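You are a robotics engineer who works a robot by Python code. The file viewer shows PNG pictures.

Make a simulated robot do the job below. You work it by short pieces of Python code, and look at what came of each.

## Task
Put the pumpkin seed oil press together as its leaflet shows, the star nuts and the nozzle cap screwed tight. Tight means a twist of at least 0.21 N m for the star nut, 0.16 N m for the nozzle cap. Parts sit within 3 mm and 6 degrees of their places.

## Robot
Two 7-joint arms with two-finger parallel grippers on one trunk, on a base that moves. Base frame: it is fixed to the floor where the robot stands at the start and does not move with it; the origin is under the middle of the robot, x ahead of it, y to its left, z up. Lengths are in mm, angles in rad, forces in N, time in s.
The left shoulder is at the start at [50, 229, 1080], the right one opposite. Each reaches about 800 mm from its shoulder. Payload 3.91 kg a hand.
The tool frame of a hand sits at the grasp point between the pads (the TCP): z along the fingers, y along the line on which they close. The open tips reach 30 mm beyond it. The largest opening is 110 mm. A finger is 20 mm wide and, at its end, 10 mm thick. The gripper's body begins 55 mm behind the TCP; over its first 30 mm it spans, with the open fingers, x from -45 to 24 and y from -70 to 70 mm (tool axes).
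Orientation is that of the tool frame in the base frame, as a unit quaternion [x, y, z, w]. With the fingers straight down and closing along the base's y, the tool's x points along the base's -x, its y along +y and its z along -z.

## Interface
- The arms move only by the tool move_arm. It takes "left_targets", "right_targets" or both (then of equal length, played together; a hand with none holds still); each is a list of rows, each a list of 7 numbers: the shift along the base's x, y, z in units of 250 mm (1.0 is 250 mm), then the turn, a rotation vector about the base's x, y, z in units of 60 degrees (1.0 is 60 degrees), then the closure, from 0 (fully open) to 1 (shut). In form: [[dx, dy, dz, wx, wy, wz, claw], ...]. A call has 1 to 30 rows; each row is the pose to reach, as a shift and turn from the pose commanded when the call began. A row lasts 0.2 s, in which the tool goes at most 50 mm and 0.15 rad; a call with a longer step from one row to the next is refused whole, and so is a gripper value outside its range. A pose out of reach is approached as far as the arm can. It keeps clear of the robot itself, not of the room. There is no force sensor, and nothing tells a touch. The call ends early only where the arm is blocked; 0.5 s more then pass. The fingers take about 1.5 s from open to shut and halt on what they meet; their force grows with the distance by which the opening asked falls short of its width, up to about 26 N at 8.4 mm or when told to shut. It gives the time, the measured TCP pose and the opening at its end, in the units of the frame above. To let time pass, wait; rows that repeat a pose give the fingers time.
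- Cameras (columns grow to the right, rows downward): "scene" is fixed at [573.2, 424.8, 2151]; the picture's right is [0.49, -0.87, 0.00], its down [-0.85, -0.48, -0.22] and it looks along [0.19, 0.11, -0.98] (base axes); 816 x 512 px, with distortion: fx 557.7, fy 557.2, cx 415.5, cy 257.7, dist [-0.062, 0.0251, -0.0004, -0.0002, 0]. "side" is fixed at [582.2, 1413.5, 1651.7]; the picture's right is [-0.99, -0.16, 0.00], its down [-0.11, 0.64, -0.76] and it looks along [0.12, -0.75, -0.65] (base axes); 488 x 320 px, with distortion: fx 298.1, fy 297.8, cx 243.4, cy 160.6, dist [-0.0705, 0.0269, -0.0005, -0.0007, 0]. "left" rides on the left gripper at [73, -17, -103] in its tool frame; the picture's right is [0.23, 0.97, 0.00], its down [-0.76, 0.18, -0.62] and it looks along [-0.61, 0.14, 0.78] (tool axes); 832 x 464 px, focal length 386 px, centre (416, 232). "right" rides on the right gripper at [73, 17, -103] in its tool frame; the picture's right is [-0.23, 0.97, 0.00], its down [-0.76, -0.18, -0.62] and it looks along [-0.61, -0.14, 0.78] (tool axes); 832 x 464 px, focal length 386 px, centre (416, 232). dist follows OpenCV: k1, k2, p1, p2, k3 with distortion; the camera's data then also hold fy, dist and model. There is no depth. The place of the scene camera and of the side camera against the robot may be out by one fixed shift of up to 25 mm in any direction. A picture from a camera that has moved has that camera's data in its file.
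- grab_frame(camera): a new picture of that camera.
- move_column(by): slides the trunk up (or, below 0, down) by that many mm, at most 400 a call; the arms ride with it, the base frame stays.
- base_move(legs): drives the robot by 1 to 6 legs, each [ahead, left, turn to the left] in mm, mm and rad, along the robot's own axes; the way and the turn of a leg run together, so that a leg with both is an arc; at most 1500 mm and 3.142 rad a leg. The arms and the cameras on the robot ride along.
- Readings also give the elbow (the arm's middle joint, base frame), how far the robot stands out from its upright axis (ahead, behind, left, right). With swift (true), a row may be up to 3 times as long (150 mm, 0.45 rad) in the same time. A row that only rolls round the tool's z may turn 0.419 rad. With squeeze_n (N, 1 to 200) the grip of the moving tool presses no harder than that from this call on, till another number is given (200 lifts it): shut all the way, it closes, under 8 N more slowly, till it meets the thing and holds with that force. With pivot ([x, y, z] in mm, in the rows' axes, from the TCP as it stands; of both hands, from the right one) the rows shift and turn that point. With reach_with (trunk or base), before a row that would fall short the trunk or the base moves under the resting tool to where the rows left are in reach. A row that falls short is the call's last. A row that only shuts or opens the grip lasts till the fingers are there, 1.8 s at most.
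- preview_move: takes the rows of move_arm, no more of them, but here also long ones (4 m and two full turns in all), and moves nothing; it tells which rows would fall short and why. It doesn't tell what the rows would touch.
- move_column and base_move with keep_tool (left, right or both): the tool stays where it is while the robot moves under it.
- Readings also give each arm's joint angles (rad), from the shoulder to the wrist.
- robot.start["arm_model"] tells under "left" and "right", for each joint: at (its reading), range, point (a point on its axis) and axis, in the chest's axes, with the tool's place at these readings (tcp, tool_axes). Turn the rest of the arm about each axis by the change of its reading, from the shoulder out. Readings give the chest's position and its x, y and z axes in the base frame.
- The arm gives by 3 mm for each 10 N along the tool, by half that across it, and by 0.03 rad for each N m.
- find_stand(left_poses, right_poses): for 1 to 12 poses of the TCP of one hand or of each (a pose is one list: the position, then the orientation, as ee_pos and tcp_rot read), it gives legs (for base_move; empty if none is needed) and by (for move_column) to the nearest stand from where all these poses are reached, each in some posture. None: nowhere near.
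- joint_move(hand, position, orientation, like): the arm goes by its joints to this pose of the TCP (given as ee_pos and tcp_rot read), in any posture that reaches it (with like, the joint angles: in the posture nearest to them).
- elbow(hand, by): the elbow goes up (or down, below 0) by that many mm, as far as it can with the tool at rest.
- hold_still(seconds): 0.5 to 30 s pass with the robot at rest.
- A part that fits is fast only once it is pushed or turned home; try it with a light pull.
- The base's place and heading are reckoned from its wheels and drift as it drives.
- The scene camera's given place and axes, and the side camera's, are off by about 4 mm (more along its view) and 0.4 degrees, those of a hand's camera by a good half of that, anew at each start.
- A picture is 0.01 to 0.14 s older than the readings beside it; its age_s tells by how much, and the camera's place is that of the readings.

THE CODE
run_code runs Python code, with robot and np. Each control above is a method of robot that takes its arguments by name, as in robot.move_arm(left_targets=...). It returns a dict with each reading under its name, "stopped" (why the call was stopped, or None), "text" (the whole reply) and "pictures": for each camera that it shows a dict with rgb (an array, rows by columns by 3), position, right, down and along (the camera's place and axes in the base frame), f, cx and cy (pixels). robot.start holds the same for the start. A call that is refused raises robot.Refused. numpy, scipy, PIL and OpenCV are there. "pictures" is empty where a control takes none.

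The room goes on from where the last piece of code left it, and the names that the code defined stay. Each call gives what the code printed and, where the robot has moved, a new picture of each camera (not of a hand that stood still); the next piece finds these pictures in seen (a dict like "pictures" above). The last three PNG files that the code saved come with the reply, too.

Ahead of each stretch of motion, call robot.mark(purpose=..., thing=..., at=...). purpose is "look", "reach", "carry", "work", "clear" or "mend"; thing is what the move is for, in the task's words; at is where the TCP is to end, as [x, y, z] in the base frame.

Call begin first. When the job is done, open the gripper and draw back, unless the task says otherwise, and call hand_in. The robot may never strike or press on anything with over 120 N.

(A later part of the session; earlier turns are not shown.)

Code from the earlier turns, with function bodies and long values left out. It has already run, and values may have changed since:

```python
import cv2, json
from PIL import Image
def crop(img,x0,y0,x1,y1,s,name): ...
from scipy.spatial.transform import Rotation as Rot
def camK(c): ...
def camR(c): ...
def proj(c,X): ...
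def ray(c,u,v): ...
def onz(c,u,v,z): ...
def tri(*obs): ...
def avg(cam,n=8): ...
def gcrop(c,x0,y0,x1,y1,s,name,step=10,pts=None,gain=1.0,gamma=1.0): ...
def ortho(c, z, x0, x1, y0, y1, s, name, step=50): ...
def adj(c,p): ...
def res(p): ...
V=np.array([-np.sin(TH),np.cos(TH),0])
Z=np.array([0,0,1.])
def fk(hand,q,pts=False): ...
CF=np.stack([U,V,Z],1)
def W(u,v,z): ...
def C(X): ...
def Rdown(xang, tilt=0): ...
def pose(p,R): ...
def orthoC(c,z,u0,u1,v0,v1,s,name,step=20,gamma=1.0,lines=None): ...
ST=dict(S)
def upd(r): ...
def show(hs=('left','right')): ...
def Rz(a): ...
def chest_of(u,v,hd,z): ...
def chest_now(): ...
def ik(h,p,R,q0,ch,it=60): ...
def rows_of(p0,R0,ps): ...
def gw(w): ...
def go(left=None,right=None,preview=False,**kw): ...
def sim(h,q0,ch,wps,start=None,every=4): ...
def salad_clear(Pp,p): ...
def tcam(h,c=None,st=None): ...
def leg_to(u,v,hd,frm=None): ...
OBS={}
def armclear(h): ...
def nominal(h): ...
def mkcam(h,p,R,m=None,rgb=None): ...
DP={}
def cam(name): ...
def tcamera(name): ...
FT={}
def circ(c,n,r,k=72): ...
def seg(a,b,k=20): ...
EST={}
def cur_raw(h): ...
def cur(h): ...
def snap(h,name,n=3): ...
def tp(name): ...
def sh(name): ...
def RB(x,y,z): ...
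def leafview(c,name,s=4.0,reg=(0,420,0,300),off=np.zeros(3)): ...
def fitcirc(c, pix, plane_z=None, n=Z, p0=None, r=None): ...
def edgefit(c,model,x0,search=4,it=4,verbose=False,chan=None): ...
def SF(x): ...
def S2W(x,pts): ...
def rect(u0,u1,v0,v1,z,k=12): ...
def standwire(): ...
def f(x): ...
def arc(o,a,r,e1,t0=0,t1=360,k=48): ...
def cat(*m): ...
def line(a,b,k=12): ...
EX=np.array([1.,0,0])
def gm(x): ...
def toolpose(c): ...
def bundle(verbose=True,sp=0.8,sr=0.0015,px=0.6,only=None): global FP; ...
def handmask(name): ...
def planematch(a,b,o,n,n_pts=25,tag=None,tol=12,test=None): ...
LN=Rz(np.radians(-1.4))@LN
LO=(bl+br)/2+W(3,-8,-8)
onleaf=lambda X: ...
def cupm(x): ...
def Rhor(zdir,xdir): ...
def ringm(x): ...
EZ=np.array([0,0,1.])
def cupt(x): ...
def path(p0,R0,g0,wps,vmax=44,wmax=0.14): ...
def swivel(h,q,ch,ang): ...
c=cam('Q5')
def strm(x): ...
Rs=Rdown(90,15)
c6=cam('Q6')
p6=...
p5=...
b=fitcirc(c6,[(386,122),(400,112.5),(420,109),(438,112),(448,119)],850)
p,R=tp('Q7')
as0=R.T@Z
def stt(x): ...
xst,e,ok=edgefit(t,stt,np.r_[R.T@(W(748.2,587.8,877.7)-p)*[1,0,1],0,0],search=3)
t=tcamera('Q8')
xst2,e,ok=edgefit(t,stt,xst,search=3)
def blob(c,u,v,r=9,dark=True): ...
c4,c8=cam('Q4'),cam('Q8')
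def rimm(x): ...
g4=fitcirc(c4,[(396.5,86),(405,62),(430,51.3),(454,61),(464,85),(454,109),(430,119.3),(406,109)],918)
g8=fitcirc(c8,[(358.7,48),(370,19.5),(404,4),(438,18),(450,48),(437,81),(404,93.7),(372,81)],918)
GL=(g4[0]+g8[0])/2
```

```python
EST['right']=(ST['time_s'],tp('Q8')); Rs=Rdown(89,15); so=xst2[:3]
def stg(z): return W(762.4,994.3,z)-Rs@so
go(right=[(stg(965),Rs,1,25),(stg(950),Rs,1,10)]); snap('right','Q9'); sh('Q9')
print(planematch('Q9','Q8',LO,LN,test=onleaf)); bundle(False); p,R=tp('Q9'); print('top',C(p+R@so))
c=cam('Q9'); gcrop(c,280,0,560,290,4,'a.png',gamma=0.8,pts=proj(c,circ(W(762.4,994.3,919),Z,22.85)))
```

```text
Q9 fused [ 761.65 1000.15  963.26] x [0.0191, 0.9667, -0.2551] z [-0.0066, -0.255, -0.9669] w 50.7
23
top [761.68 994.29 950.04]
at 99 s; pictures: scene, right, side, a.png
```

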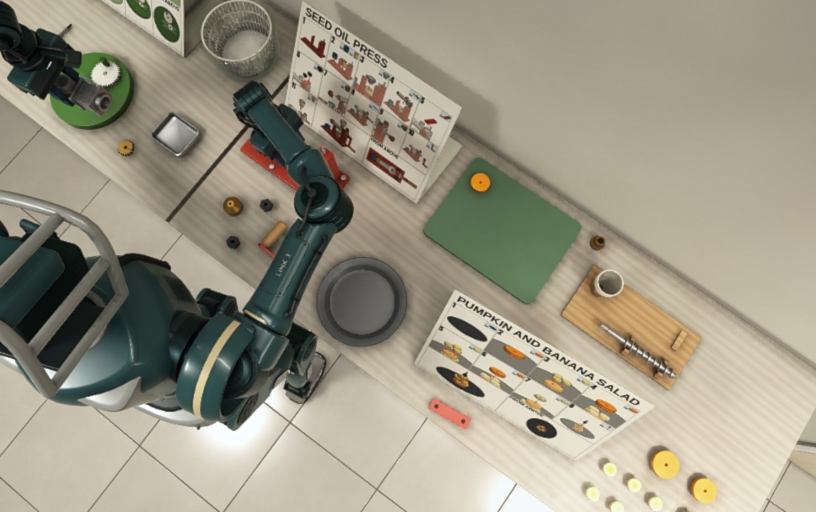

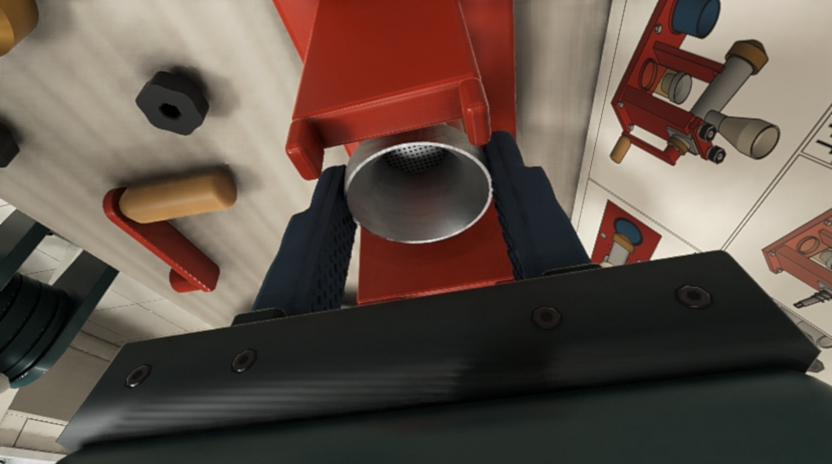

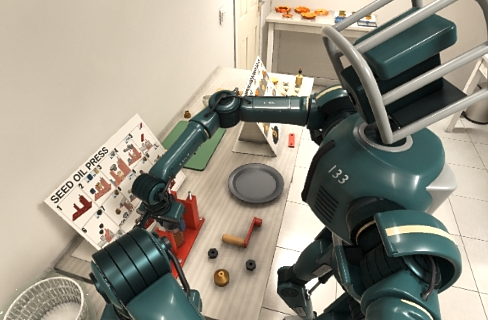

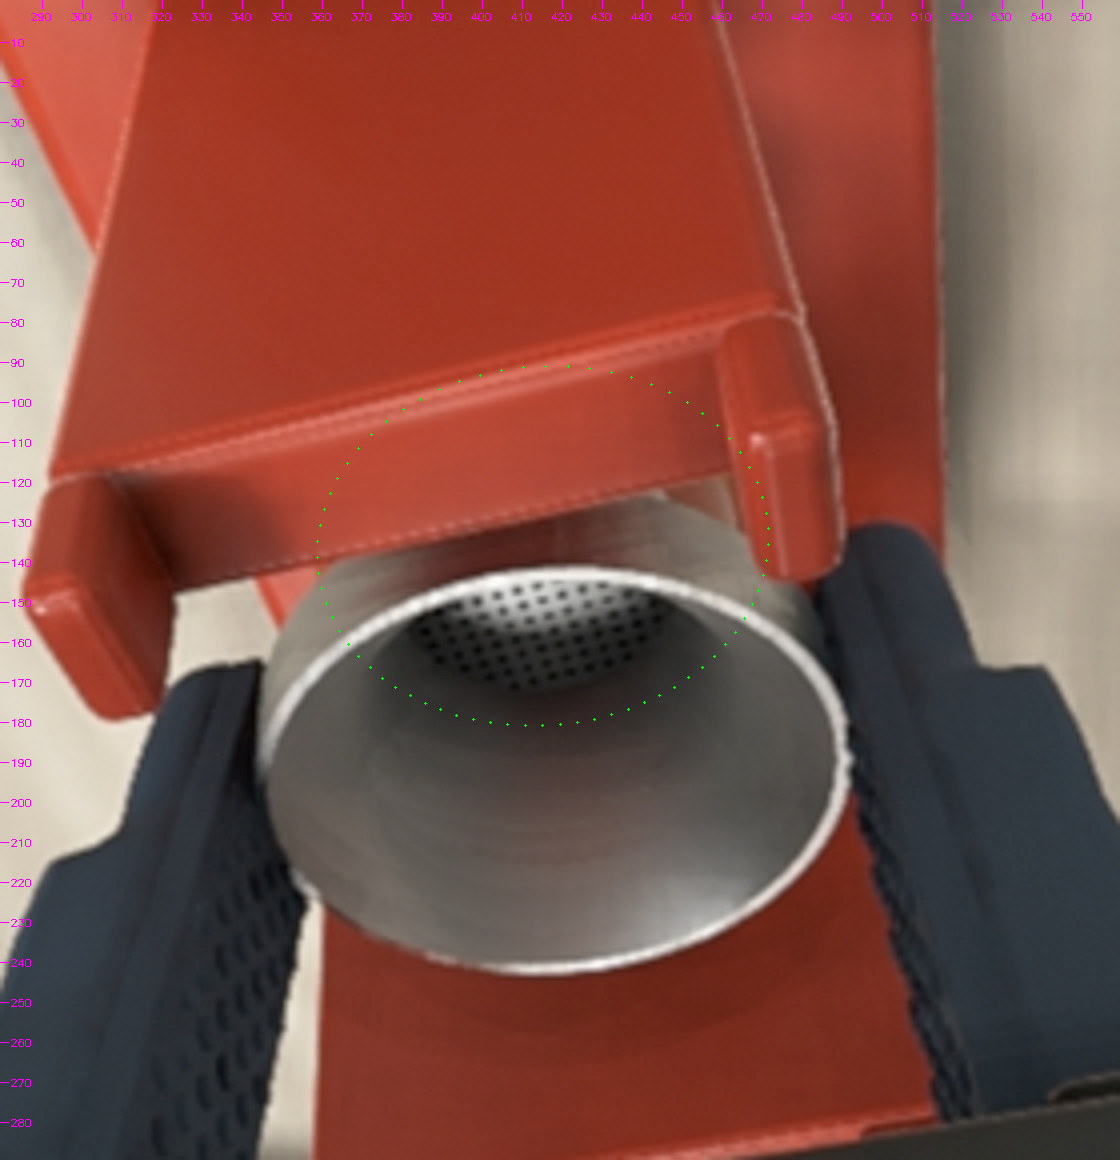

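```python
EST['right']=(ST['time_s'],tp('Q9'))
go(right=[(stg(940),Rs,1,6),(stg(930),Rs,1,3)]); snap('right','Q10'); sh('Q10')
print(planematch('Q10','Q9',LO,LN,test=onleaf)); bundle(False); p,R=tp('Q10'); print('top',C(p+R@so))
t=tcamera('Q10'); gcrop(t,280,60,560,290,4,'a.png',gamma=0.8,pts=proj(t,stt(xst2)[0]))
```

```text
Q10 fused [ 763.41 1000.88  944.04] x [0.0133, 0.9651, -0.2616] z [-0.0038, -0.2616, -0.9652] w 50.7
37
top [762.99 994.69 930.86]
at 100 s; pictures: scene, right, side, a.png
```

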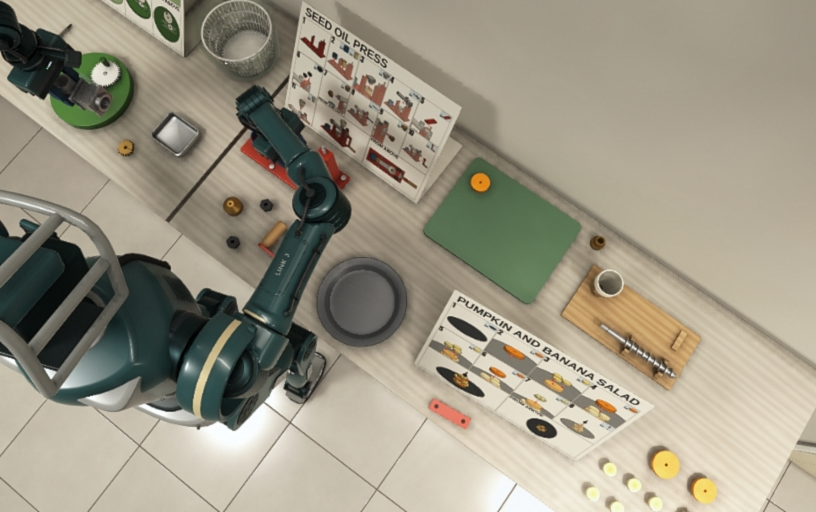

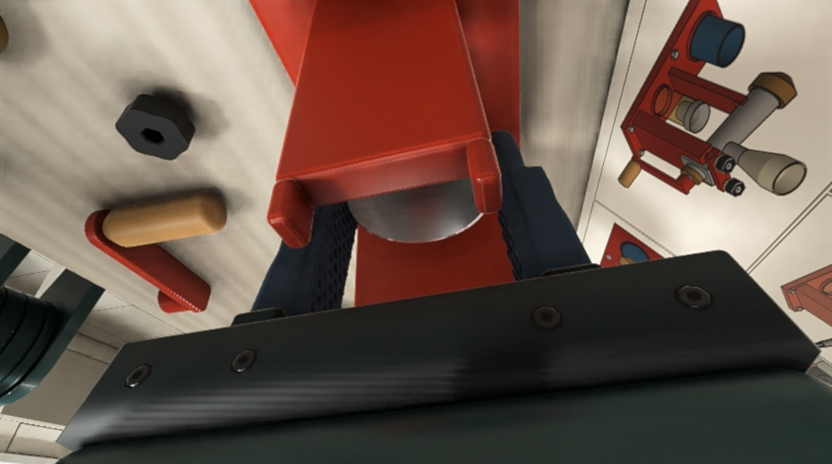

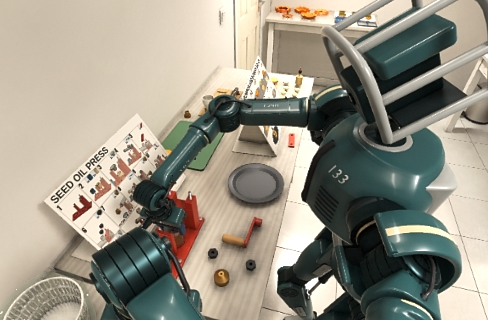

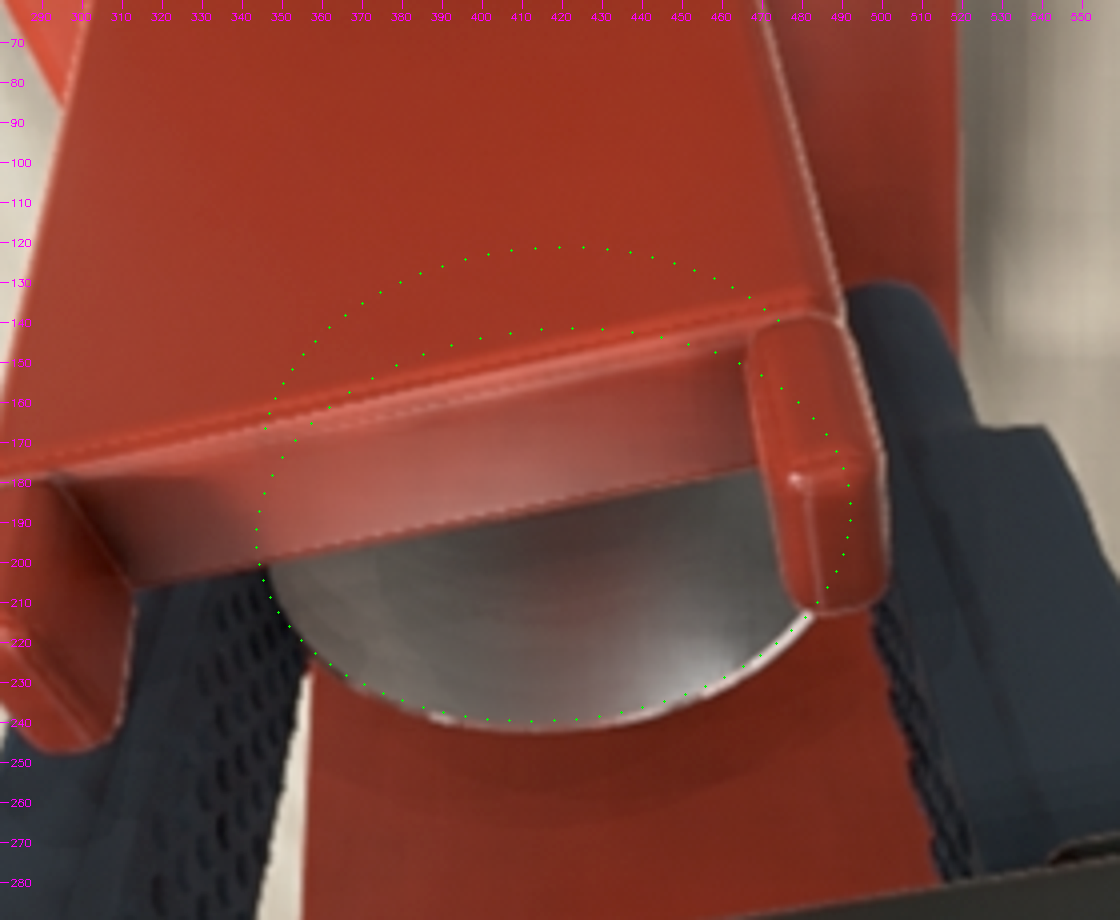

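```python
p,R=cur('right')
go(right=[(p-Z*2,None,1,2)]); snap('right','Q11'); sh('Q11')
robot.mark(purpose='clear',thing='strainer',at=[float(x) for x in W(760,1005,1075)])
go(right=[(None,None,gw(66))]); p,R=cur('right')
go(right=[(p+Z*35,None,gw(70),20),(W(760,1005,1075),Rdown(90,3),gw(70))]); snap('right','Q12'); sh('Q12')
c=cam('Q12'); print(planematch('Q12','Q4',LO,LN,test=onleaf),planematch('Q12','Q9',LO,LN,test=onleaf)); bundle(False); c=cam('Q12')
gcrop(c,350,0,500,150,7,'a.png',gamma=0.8,pts=proj(c,circ(W(762.4,994.3,929.5),Z,26.4)))
```

```text
Q11 fused [ 762.66 1000.75  941.05] x [0.0139, 0.9652, -0.261] z [-0.0051, -0.2609, -0.9653] w 50.7
Q12 fused [ 760.6  1006.2  1075.24] x [0.0067, 0.9986, -0.0519] z [0.0018, -0.0519, -0.9986] w 70.0
63 25
at 103 s; pictures: scene, right, side, a.png
```

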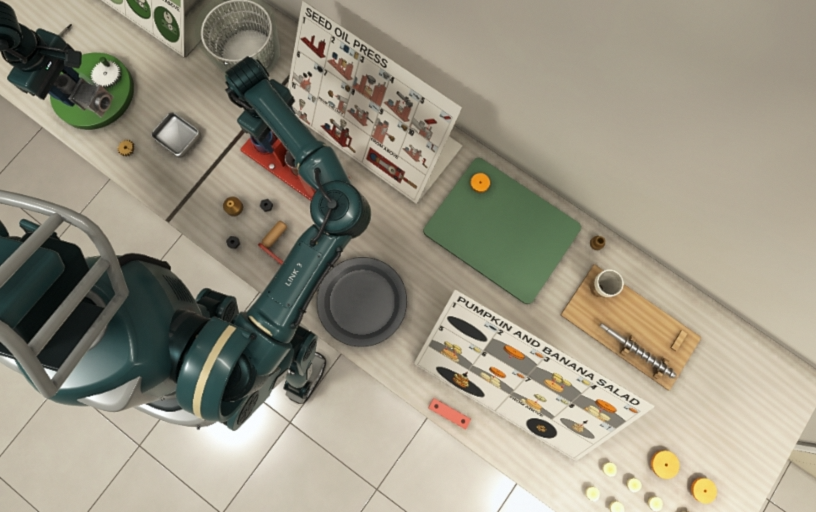

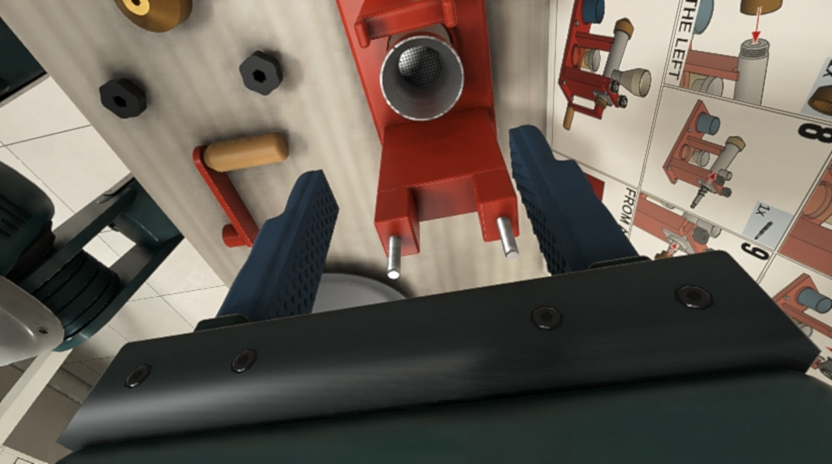

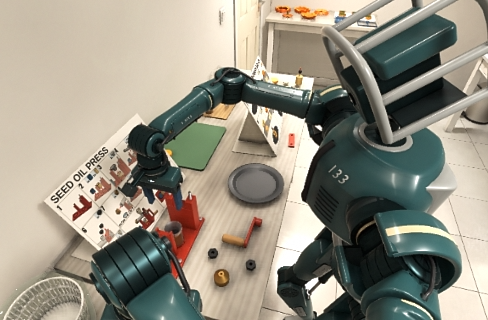

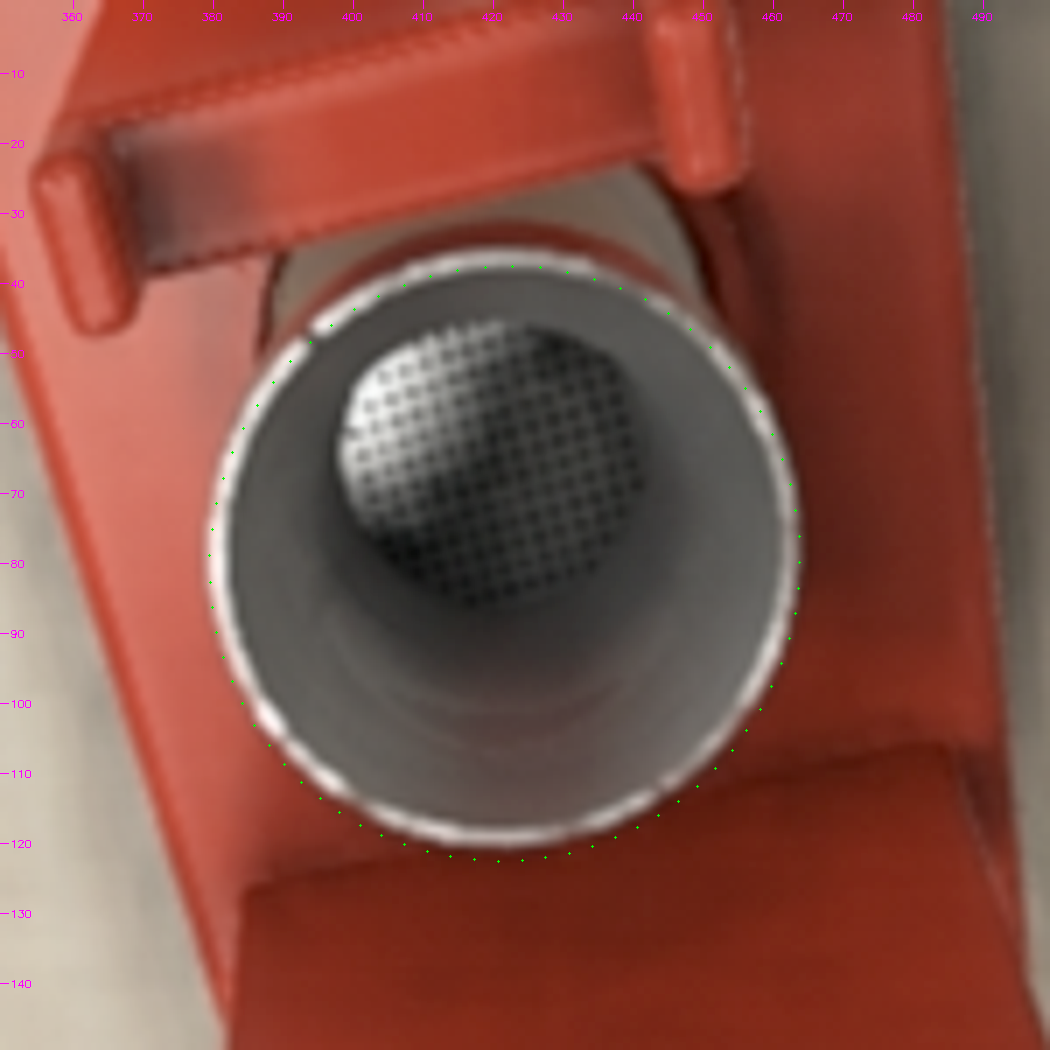

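```python
snap('left','Q13l'); t=tcamera('Q13l')
def barm(x):
    # x: neck x, y, axis z, pitch, yaw, roll, flange gap, flange th, block len, block half, flange half
    R=Rot.from_rotvec([x[5],x[3],x[4]]).as_matrix(); o=np.array(x[:3]); g,th,L,b,f=x[6:11]
    m=cat(arc((0,0,-38),EZ,15,EX,k=40),arc((0,0,-38),EZ,11.8,EX,k=40),
      line((g,-f+2,-f),(g,f-2,-f),20),line((g+th,-f+2,-f),(g+th,f-2,-f),20),line((g+1,-f,-f),(g+th-1,-f,-f),4),line((g+1,f,-f),(g+th-1,f,-f),4),
      line((g+th+2,-b,-b),(g+th+L-12,-b,-b),15),line((g+th+2,b,-b),(g+th+L-2,b,-b),15),line((g+th+L,5,-f),(g+th+L,f-2,-f),10),line((g+th,-f,-f+3),(g+th,-f,f-3),12))
    return m[0]@R.T+o,m[1]@R.T
x0=np.array([3.5,0,15.5,0,0,0,19.2,5,35,20,24])
def sub(model,x0,idx):
    def m(y):
        x=np.array(x0,float); x[idx]=y; return model(x)
    return m
idx=[0,1,2,4,6,7,8,9,10]
y,e,ok=edgefit(t,sub(barm,x0,idx),x0[idx],search=5); xb=x0.copy(); xb[idx]=y; print(xb,e,ok)
gcrop(t,330,0,630,310,3.6,'a.png',gamma=0.6,pts=proj(t,barm(xb)[0]))
SAL=[W(686,506,1114),W(714,92,1114)]
wr=[(W(700,800,1085),Rdown(65),0),(W(520,560,1060),Rdown(30),0),(W(480,380,1000),Rdown(6),0),(W(489,372,881),None,0)]
q=sim('right',ST['right_joint angles'],chest_now(),wr,every=3)
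```

```text
[ 4.86  0.45 14.19  0.   -0.01  0.   18.88  4.4  34.75 19.59 23.69] 0.26100611670144563 0.9611111111111111
0 [ 754.  985. 1076.] [ 1.74  0.34 -1.68  1.43 -1.42  1.58 -0.21] 0.0 0.0 elb [ 657.  710. 1272.] wr [ 754.  995. 1266.] salad 260
3 [ 719.  863. 1082.] [ 1.79  0.77 -1.69  1.86 -1.41  1.57  0.04] 0.0 0.0 elb [ 621.  582. 1273.] wr [ 719.  866. 1272.] salad 188
6 [ 663.  751. 1080.] [ 1.84  1.21 -1.71  2.18 -1.43  1.61  0.19] 0.0 0.0 elb [ 535.  479. 1256.] wr [ 663.  751. 1270.] salad 192
9 [ 587.  649. 1069.] [ 1.88  1.71 -1.71  2.43 -1.47  1.72  0.2 ] 0.0 0.0 elb [ 397.  420. 1214.] wr [ 587.  649. 1259.] salad 158
12 [ 517.  545. 1055.] [ 1.88  2.23 -1.64  2.44 -1.56  1.83 -0.05] 0.0 0.0 elb [ 246.  440. 1169.] wr [ 517.  545. 1245.] salad 126
15 [ 490.  427. 1016.] [ 1.86  2.42 -1.7   2.13 -1.72  1.74 -0.28] 0.0 0.0 elb [ 196.  466. 1159.] wr [ 490.  427. 1206.] salad 132
18 [486. 375. 923.] [ 1.93  2.42 -1.97  1.88 -1.87  1.5  -0.36] 0.0 0.0 elb [ 201.  468. 1140.] wr [ 486.  375. 1113.] salad 93
21 [489. 372. 881.] [ 1.98  2.4  -2.11  1.8  -1.92  1.4  -0.37] 0.0 0.0 elb [ 210.  467. 1128.] wr [ 489.  372. 1071.] salad 69
at 103 s; pictures: a.png
```

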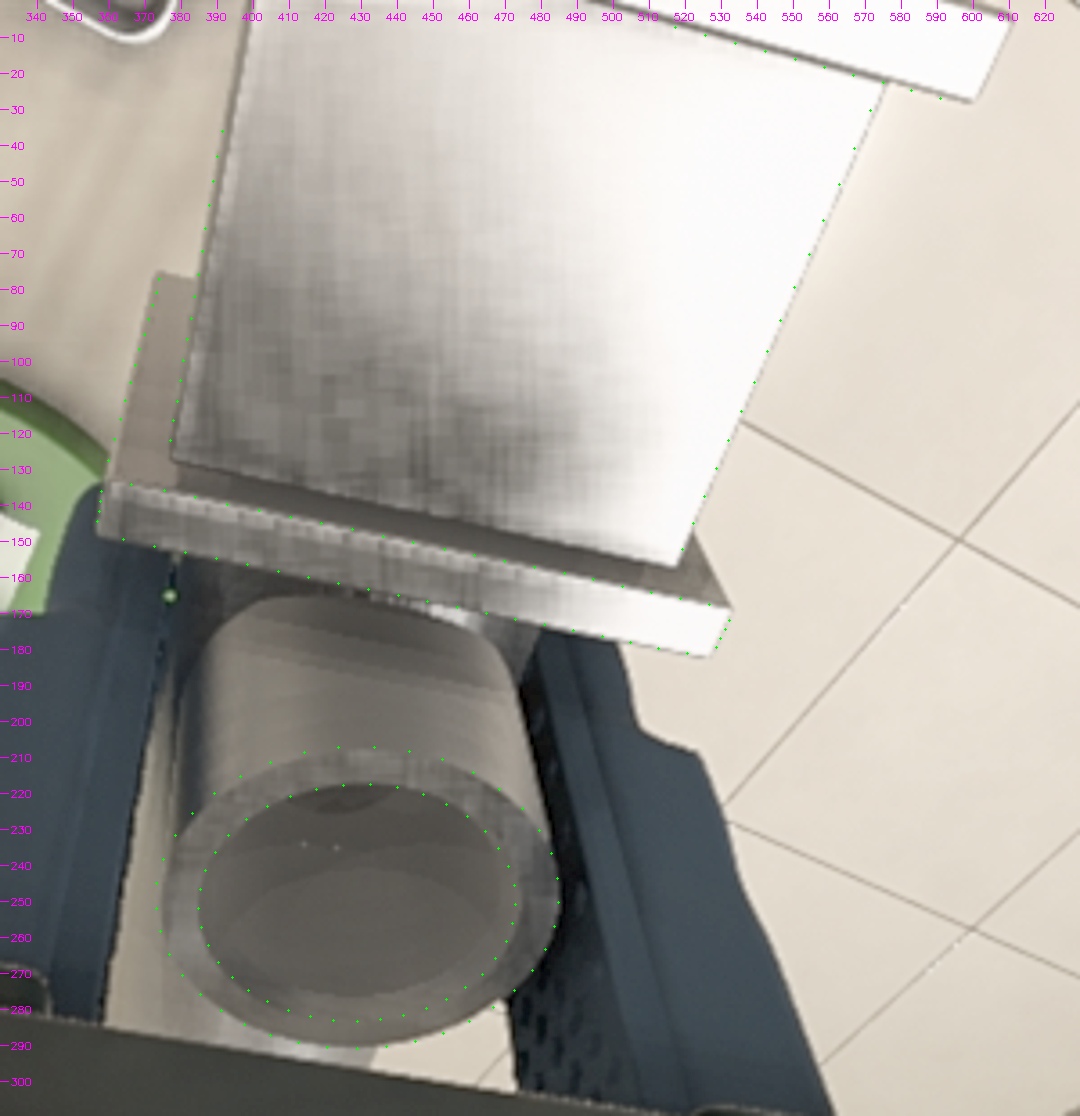

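```python
def barm(x):
    R=Rot.from_rotvec([x[5],x[3],x[4]]).as_matrix(); o=np.array(x[:3]); g,th,L,b,f,hn,rn=x[6:13]
    m=cat(arc((0,0,-hn),EZ,rn,EX,60,300,k=30),arc((0,0,-hn),EZ,rn-3.2,EX,k=40),
      line((g,-f+2,-f),(g,f-2,-f),20),line((g+1,-f,-f),(g+th-1,-f,-f),6),line((g+1,f,-f),(g+th-1,f,-f),6),line((g+th,-b+2,-b),(g+th,b-2,-b),15),
      line((g+th+2,-b,-b),(g+th+L-12,-b,-b),15),line((g+th+2,b,-b),(g+th+L-2,b,-b),15),line((g+th+L,15,-f),(g+th+L,f-1,-f),10),line((g+th,-f,-f+3),(g+th,-f,f-3),12),
      line((g+th,-f+.5,f),(g+th,-f+3.5,f),6),line((g+th+L+1,f,-f),(g+2*th+L-1,f,-f),6))
    return m[0]@R.T+o,m[1]@R.T
t4=tcamera('A4')
x0=np.array([4.5,0.3,15.3,0,0,0,19.2,4.6,35,19.8,24,38,14.9]); idx=[0,1,2,4,6,7,8,9,10,12]
y,e,ok=edgefit(t4,sub(barm,x0,idx),x0[idx],search=3); xa=x0.copy(); xa[idx]=y; print(np.round(xa,3).tolist(),e,ok)
idx=[0,1,2,3,4,5]
y,e,ok=edgefit(t4,sub(barm,xa,idx),xa[idx],search=2); print('A4',y[:3],np.degrees(y[3:]),e)
xb=xa.copy()
for nm in('A5','A6','P0l','Q13l'):
    y,e,ok=edgefit(tcamera(nm),sub(barm,xb,idx),xb[idx],search=2.5); xb[idx]=y; print(nm,y[:3],np.degrees(y[3:]),e)
a=gcrop(t4,340,0,620,300,2.8,'a.png',gamma=0.6,pts=proj(t4,barm(xa)[0]),step=20); b=gcrop(t,340,0,620,300,2.8,'a.png',gamma=0.8,pts=proj(t,barm(xb)[0]),step=20); Image.fromarray(np.hstack([a,b])).save('a.png')
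print(tp('A4')[1].T@Z)
```

```text
[1.47, 1.152, 19.382, 0.0, 0.004, 0.0, 19.905, 4.5, 36.488, 20.784, 24.906, 38.0, 15.35] 0.27791620433678105 0.7679558011049724
A4 [ 1.31  0.91 19.28] [-0.4   0.45  0.41] 0.2579087650500661
A5 [ 1.21  0.76 19.41] [-0.88  0.68  0.6 ] 0.25043118044933493
A6 [ 1.16  0.65 20.19] [-1.1   0.56  1.27] 0.44161367505103916
P0l [ 1.58  0.97 20.53] [0.03 0.13 0.31] 0.40416508894369335
Q13l [ 1.31  0.78 20.52] [-1.06  0.46  0.79] 0.4576867210960708
[-0.  0. -1.]
at 103 s; pictures: a.png
```

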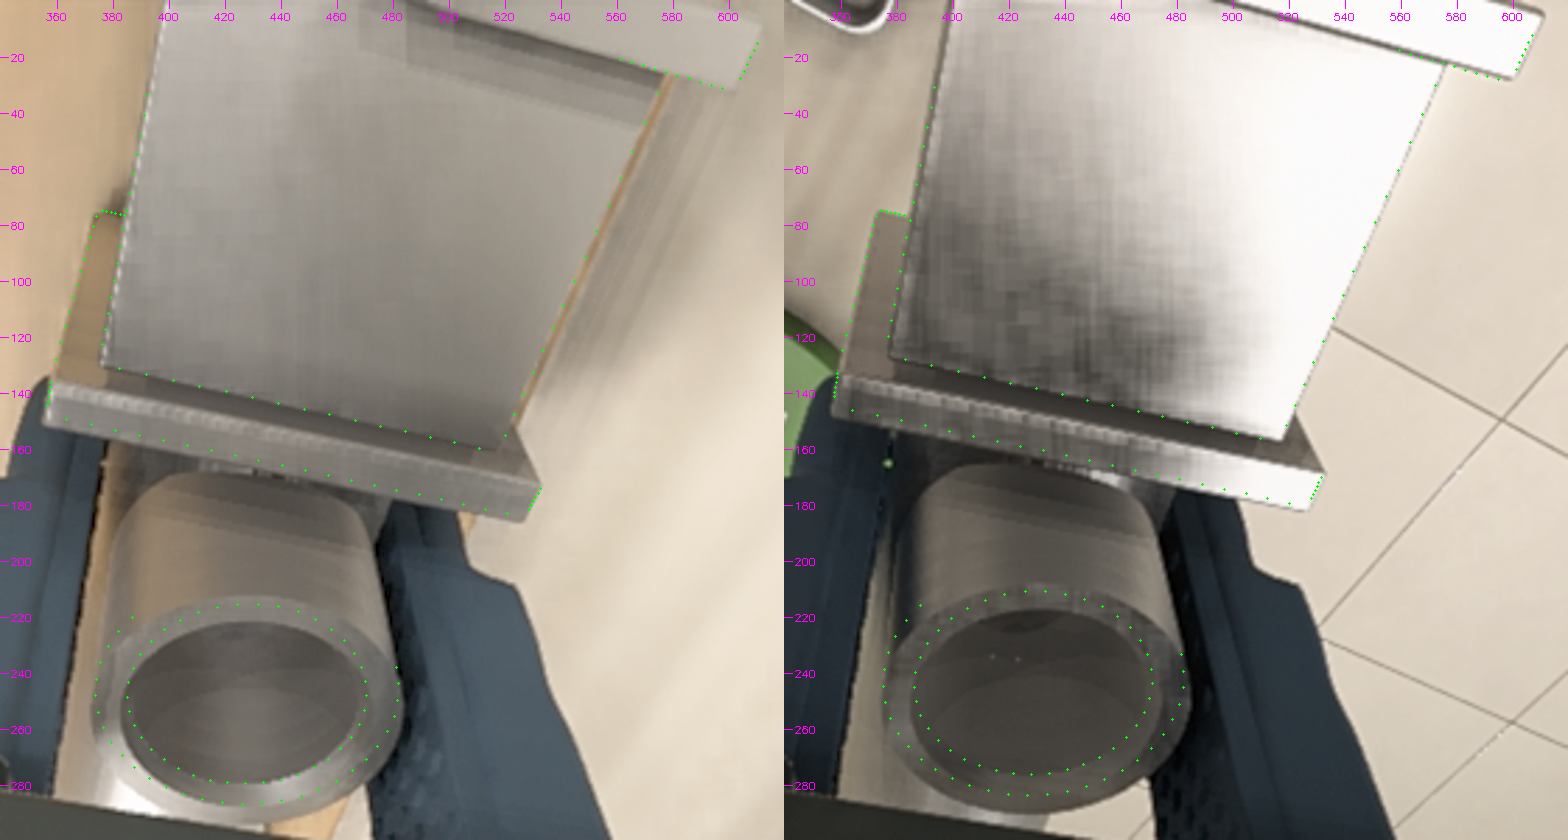

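```python
Rbar=Rdown(269.1,-0.8)
print(CF.T@Rbar)
wl=[(W(620,1260,1170),None,1,40),(W(745,1010,1110),Rbar,1,36),(W(762,972,1078),Rbar,1,25)]
wr=[(W(700,800,1085),Rdown(65),gw(90)),(W(520,560,1060),Rdown(30),0),(W(480,382,1000),Rdown(6),0)]
print(go(left=wl,right=wr,preview=True))
robot.mark(purpose='carry',thing='barrel',at=[float(x) for x in W(762,970,993)])
go(left=wl,right=wr); snap('left','R0'); snap('right','R0r'); sh('R0'); sh('R0r'); show()
```

```text
[[-0.02 -1.   -0.  ]
 [-1.    0.02 -0.01]
 [ 0.01  0.   -1.  ]]
every row is in reach
R0 fused [ 761.82  971.19 1078.66] x [-0.0158, -0.9997, 0.0159] z [-0.0007, -0.0159, -0.9999] w 33.7
R0r fused [480.41 379.74 999.29] x [0.9939, 0.11, 0.0023] z [0.0025, -0.0014, -1.0] w 108.6
left uvz [ 761.82  971.19 1078.66] x [-0.016, -1.0, 0.016] z [-0.001, -0.016, -1.0] w 33.7 q [1.731, -0.089, -1.682, 1.028, -1.36, 1.534, -0.702] elb [ 555.22 1197.65 1273.  ]
right uvz [480.41 379.74 999.29] x [0.994, 0.11, 0.002] z [0.002, -0.001, -1.0] w 108.6 q [1.71, 2.409, -1.71, 1.967, -1.684, 1.566, -0.323] elb [ 190.65  463.89 1193.6 ]
base [250.5 936.7] 12.67 chest z 1225.5 out [566.0, 295.0, 295.0, 666.0] t 107.7
at 108 s; pictures: scene, right, left, side
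```

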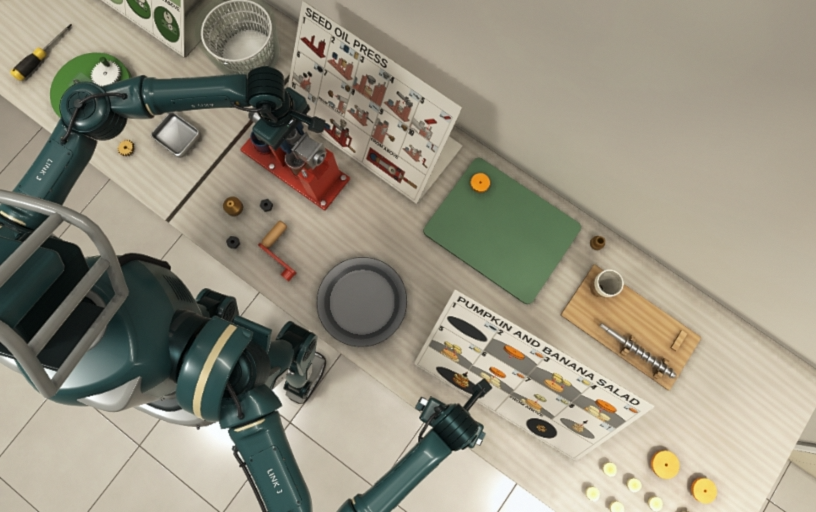

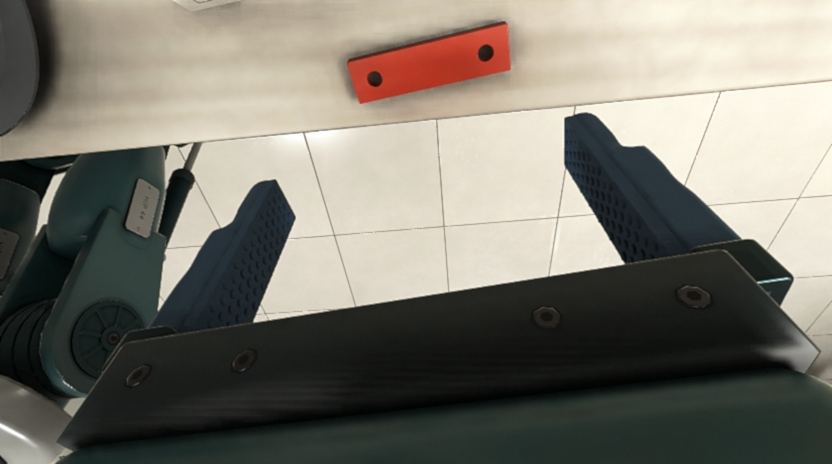

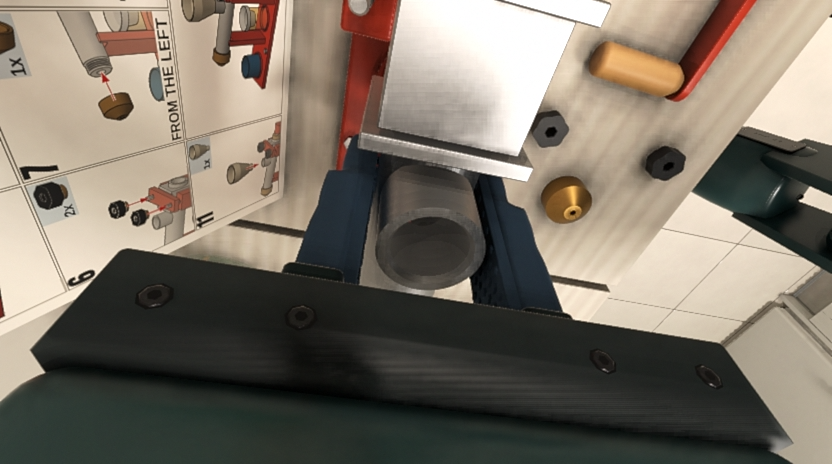

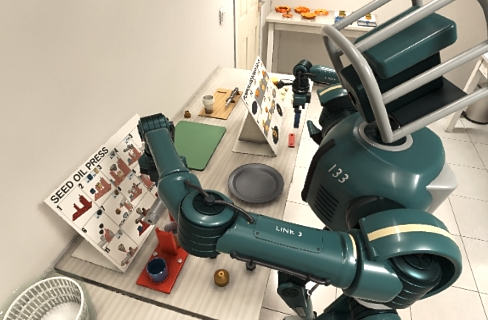

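```python
print(planematch('R0','Q1',LO,LN,test=onleaf),planematch('R0','Q12',LO,LN,test=onleaf))
FT['Q_nut1']['R0']=blob(OBS['R0'],551,131,9); FT['Q_nut2']['R0']=blob(OBS['R0'],667,166,8); FT['Q_cap']['R0']=blob(OBS['R0'],573,213,5)
FT['Q_nut1']['Q12']=blob(OBS['Q12'],259,76,9); FT['Q_nut2']['Q12']=blob(OBS['Q12'],120,102,9)
FT['Q_studf']={'Q4':(401.5,270.7),'Q12':blob(OBS['Q12'],393,275,7,False)}
FT['Q_studb']={'Q4':(516.3,252.5),'Q12':(512.7,254.7)}
bundle('Q'); print(DP['R0'][:3],DP['R0'][3:]*1000); sh('R0')
xs=np.array([761.5,924.8,861,-0.9])
def standwire():
    return np.vstack([rect(-51,51,-39.8,228.4,0,40),rect(-43.5,43.5,-16.5,16.5,0),rect(-43.5,-21.5,-16.5,16.5,129),rect(21.5,43.5,-16.5,16.5,129),
      circ((-34,0,160),Z,3.5,16),circ((34,0,160),Z,3.5,16),circ((34,0,129),Z,4,16),circ((-34,0,129),Z,4,16)])
c=cam('R0'); gcrop(c,320,0,440,120,8,'a.png',pts=proj(c,S2W(xs,standwire())))
c=cam('Q12'); gcrop(c,360,170,540,295,7,'b.png',pts=proj(c,S2W(xs,standwire())))
```

```text
41 19
left [-1.2  -1.32  1.57] [ 0.14 -0.28  0.03] +- [0.54 0.3  0.93] [0.08 0.13 0.1 ]
right [-0.51 -0.37  1.27] [0.11 0.04 0.03] +- [0.49 0.35 0.96] [0.1  0.12 0.1 ]
finger [-0.53  0.56 -1.07] rms 0.18
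Q1 [-0.23 -0.54 -0.19] [-0.25  0.26 -0.06]
Q10 [0.02 0.13 0.01] [ 0.09 -0.1  -0.14]
Q12 [-0.43 -0.01 -0.61] [-0.6  -0.03  0.63]
Q2 [-0.2   0.06 -0.04] [ 0.    0.06 -0.04]
Q4 [ 0.27 -0.06  0.43] [ 0.13 -0.27  0.11]
Q8 [-0.14  0.34 -0.05] [ 0.67  0.64 -0.85]
Q9 [0.57 0.29 0.09] [ 0.07 -0.17  0.01]
Q_nut1 [ 638.65 1007.86  869.49] {'Q4': 0.1, 'Q8': 0.1, 'R0': 0.0, 'Q12': 0.2}
Q_nut2 [ 520.58 1015.9   868.88] {'Q4': 0.2, 'Q8': 0.2, 'Q1': 0.1, 'R0': 0.1, 'Q12': 0.1}
Q_postfl [718.23 940.88 861.02] {'Q4': 0.2, 'Q8': 0.1}
Q_postbl [805.64 940.95 864.96] {'Q4': 0.1, 'Q8': 0.1}
Q_f_fl [718.1  941.24 989.7 ] {'Q4': 0.6, 'Q8': 0.5}
Q_f_br [740.21 911.04 992.75] {'Q4': 0.1, 'Q8': 0.0}
Q_b_fr [781.96 910.   992.01] {'Q4': 0.1, 'Q8': 0.0}
Q_cap [ 590.53 1073.95  882.57] {'Q4': 0.2, 'Q1': 0.1, 'R0': 0.2}
Q_studf [ 728.44  928.94 1024.97] {'Q4': 0.1, 'Q12': 0.1}
Q_studb [ 795.22  927.12 1023.99] {'Q4': 0.4, 'Q12': 0.3}
[ 0.16 -0.22  0.34] [-0.21 -0.31  0.1 ]
R0 fused [ 762.01  970.99 1079.  ] x [-0.0157, -0.9997, 0.0161] z [-0.0004, -0.0161, -0.9999] w 33.7
at 108 s; pictures: a.png, b.png
```

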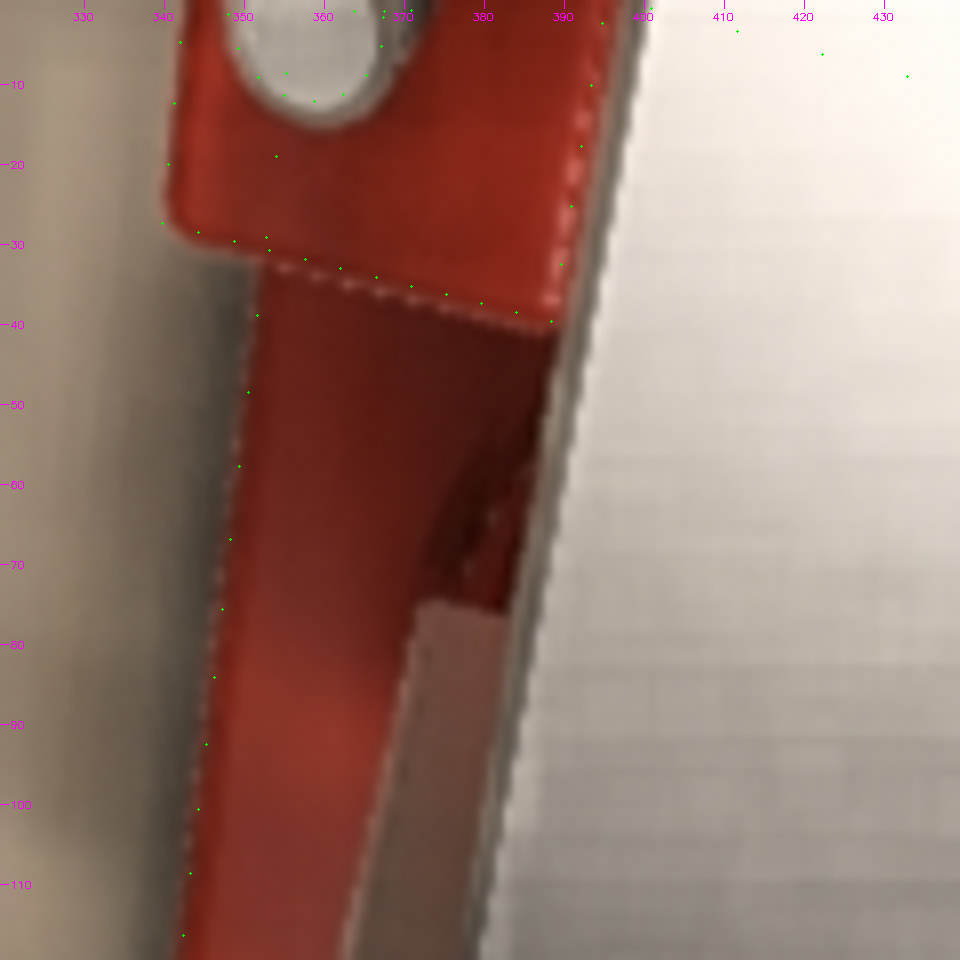

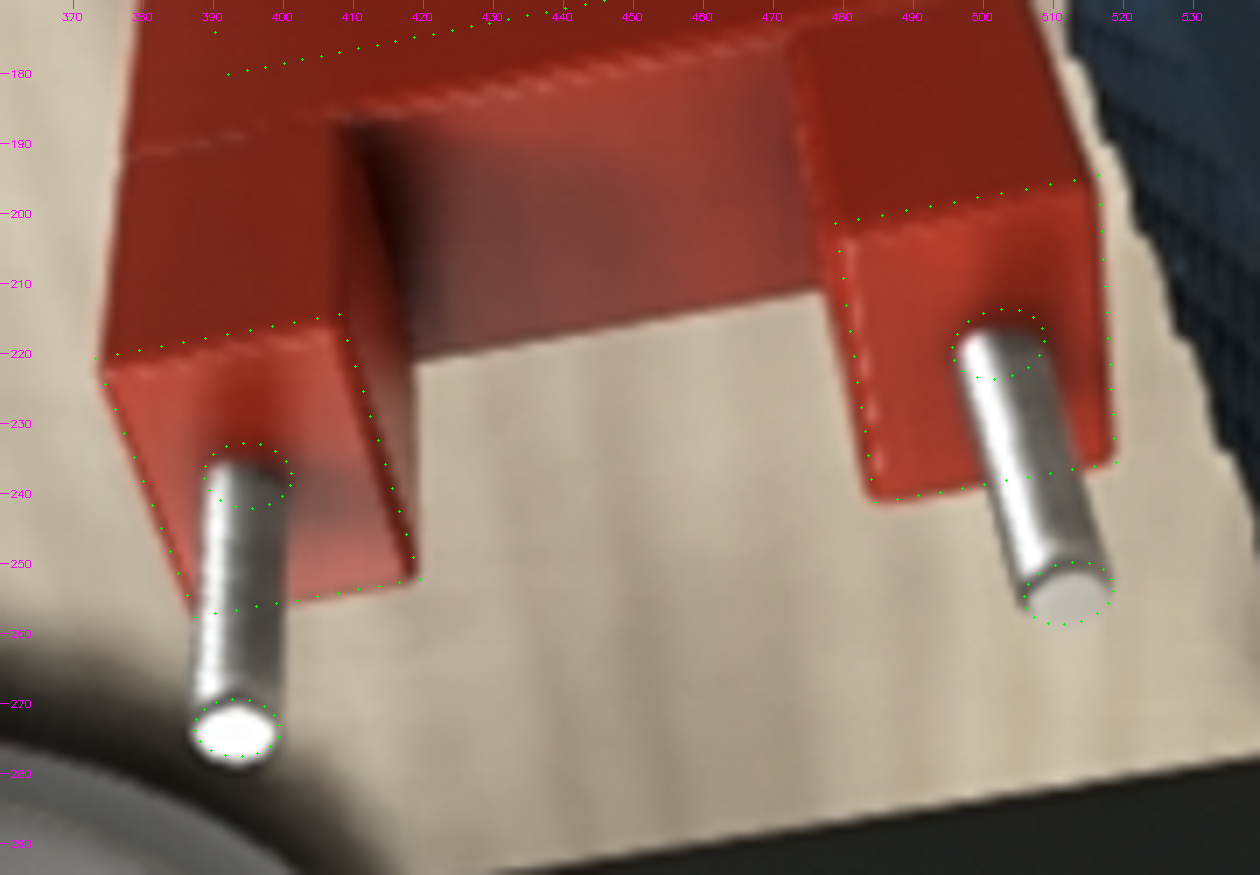

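```python
xs=np.array([761.4,925.3,862.3,-0.9]); EST['left']=(ST['time_s'],tp('R0'))
bo=np.array([45.4,0.3,15.0])  # block centre in the tool
def btg(z): return W(xs[0],xs[1],z)-Rbar@bo
go(left=[(btg(1035),Rbar,1,18),(btg(1020),Rbar,1,8)]); snap('left','R1'); 
print(planematch('R1','R0',LO,LN,test=onleaf)); bundle(False); sh('R1'); p,R=tp('R1'); print('block',C(p+R@bo))
c=cam('R1'); gcrop(c,270,0,660,200,3.8,'a.png',pts=proj(c,S2W(xs,standwire())),gamma=0.8)
```

```text
59
R1 fused [ 762.68  971.45 1034.19] x [-0.0153, -0.9998, 0.0162] z [0.0007, -0.0162, -0.9999] w 33.7
block [ 761.69  925.83 1019.92]
at 109 s; pictures: scene, left, side, a.png
```

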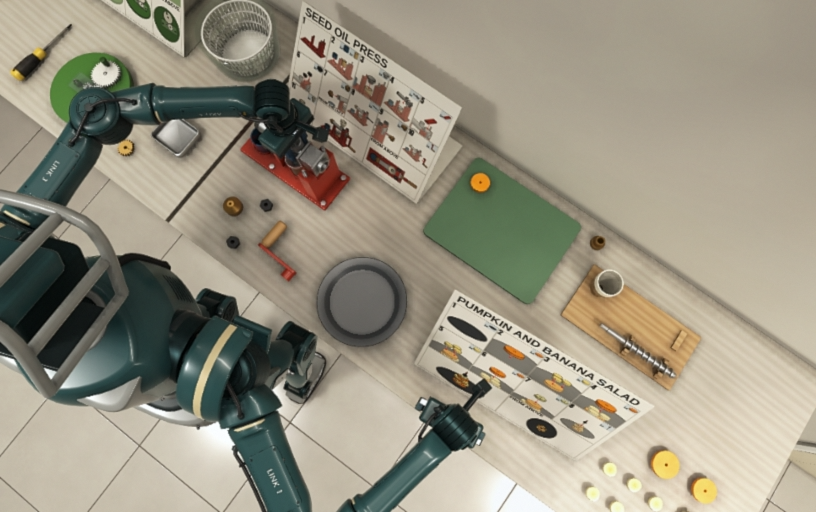

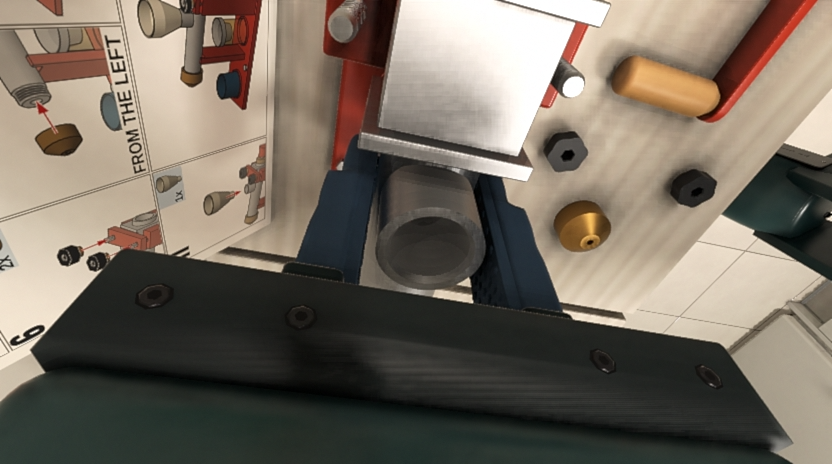

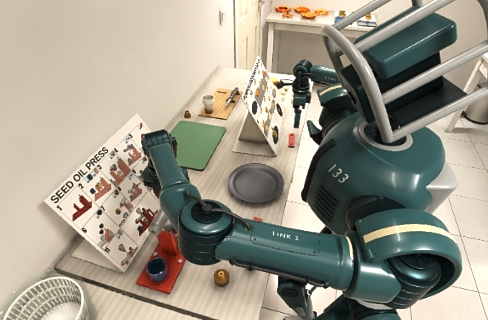

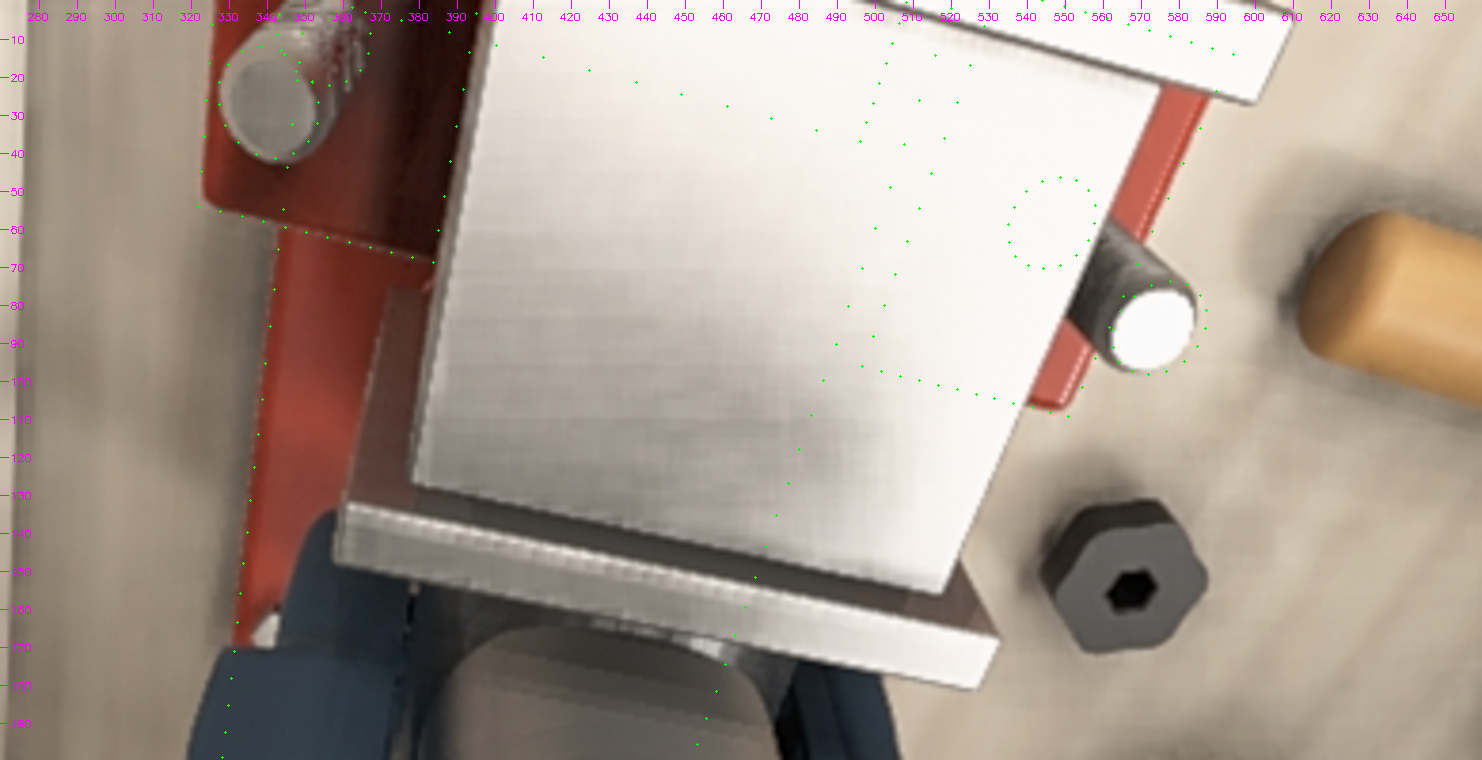

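```python
EST['left']=(ST['time_s'],tp('R1'))
go(left=[(btg(1016),Rbar,1,4),(btg(1002),Rbar,1,4)]); snap('left','R2')
print(planematch('R2','R1',LO,LN,test=onleaf)); bundle(False); sh('R2'); p,R=tp('R2'); print('block',C(p+R@bo))
a=np.abs(OBS['R2']['rgb'].astype(int)-OBS['R1']['rgb'])
c=cam('R2'); gcrop(c,270,0,660,300,3.4,'a.png',pts=proj(c,S2W(xs,standwire())),gamma=0.8)
if abs(C(p+R@bo)[2]-1002)<1.6:
    EST['left']=(ST['time_s'],tp('R2'))
    go(left=[(btg(984),Rbar,1,6),(btg(977),Rbar,1,3)]); snap('left','R3')
    print(planematch('R3','R2',LO,LN,test=onleaf)); bundle(False); sh('R3'); p,R=tp('R3'); print('block',C(p+R@bo))
    c=cam('R3'); gcrop(c,270,0,660,300,3.4,'b.png',pts=proj(c,S2W(xs,standwire())),gamma=0.8)
```

```text
56
R2 fused [ 761.2   971.   1015.26] x [-0.0149, -0.9998, 0.0089] z [-0.0049, -0.0089, -0.9999] w 33.7
block [ 760.15  925.48 1000.67]
47
R3 fused [762.54 970.85 994.6 ] x [-0.0169, -0.9998, 0.0124] z [0.0041, -0.0125, -0.9999] w 33.7
block [761.53 925.28 980.16]
at 112 s; pictures: scene, left, side, a.png, b.png
```

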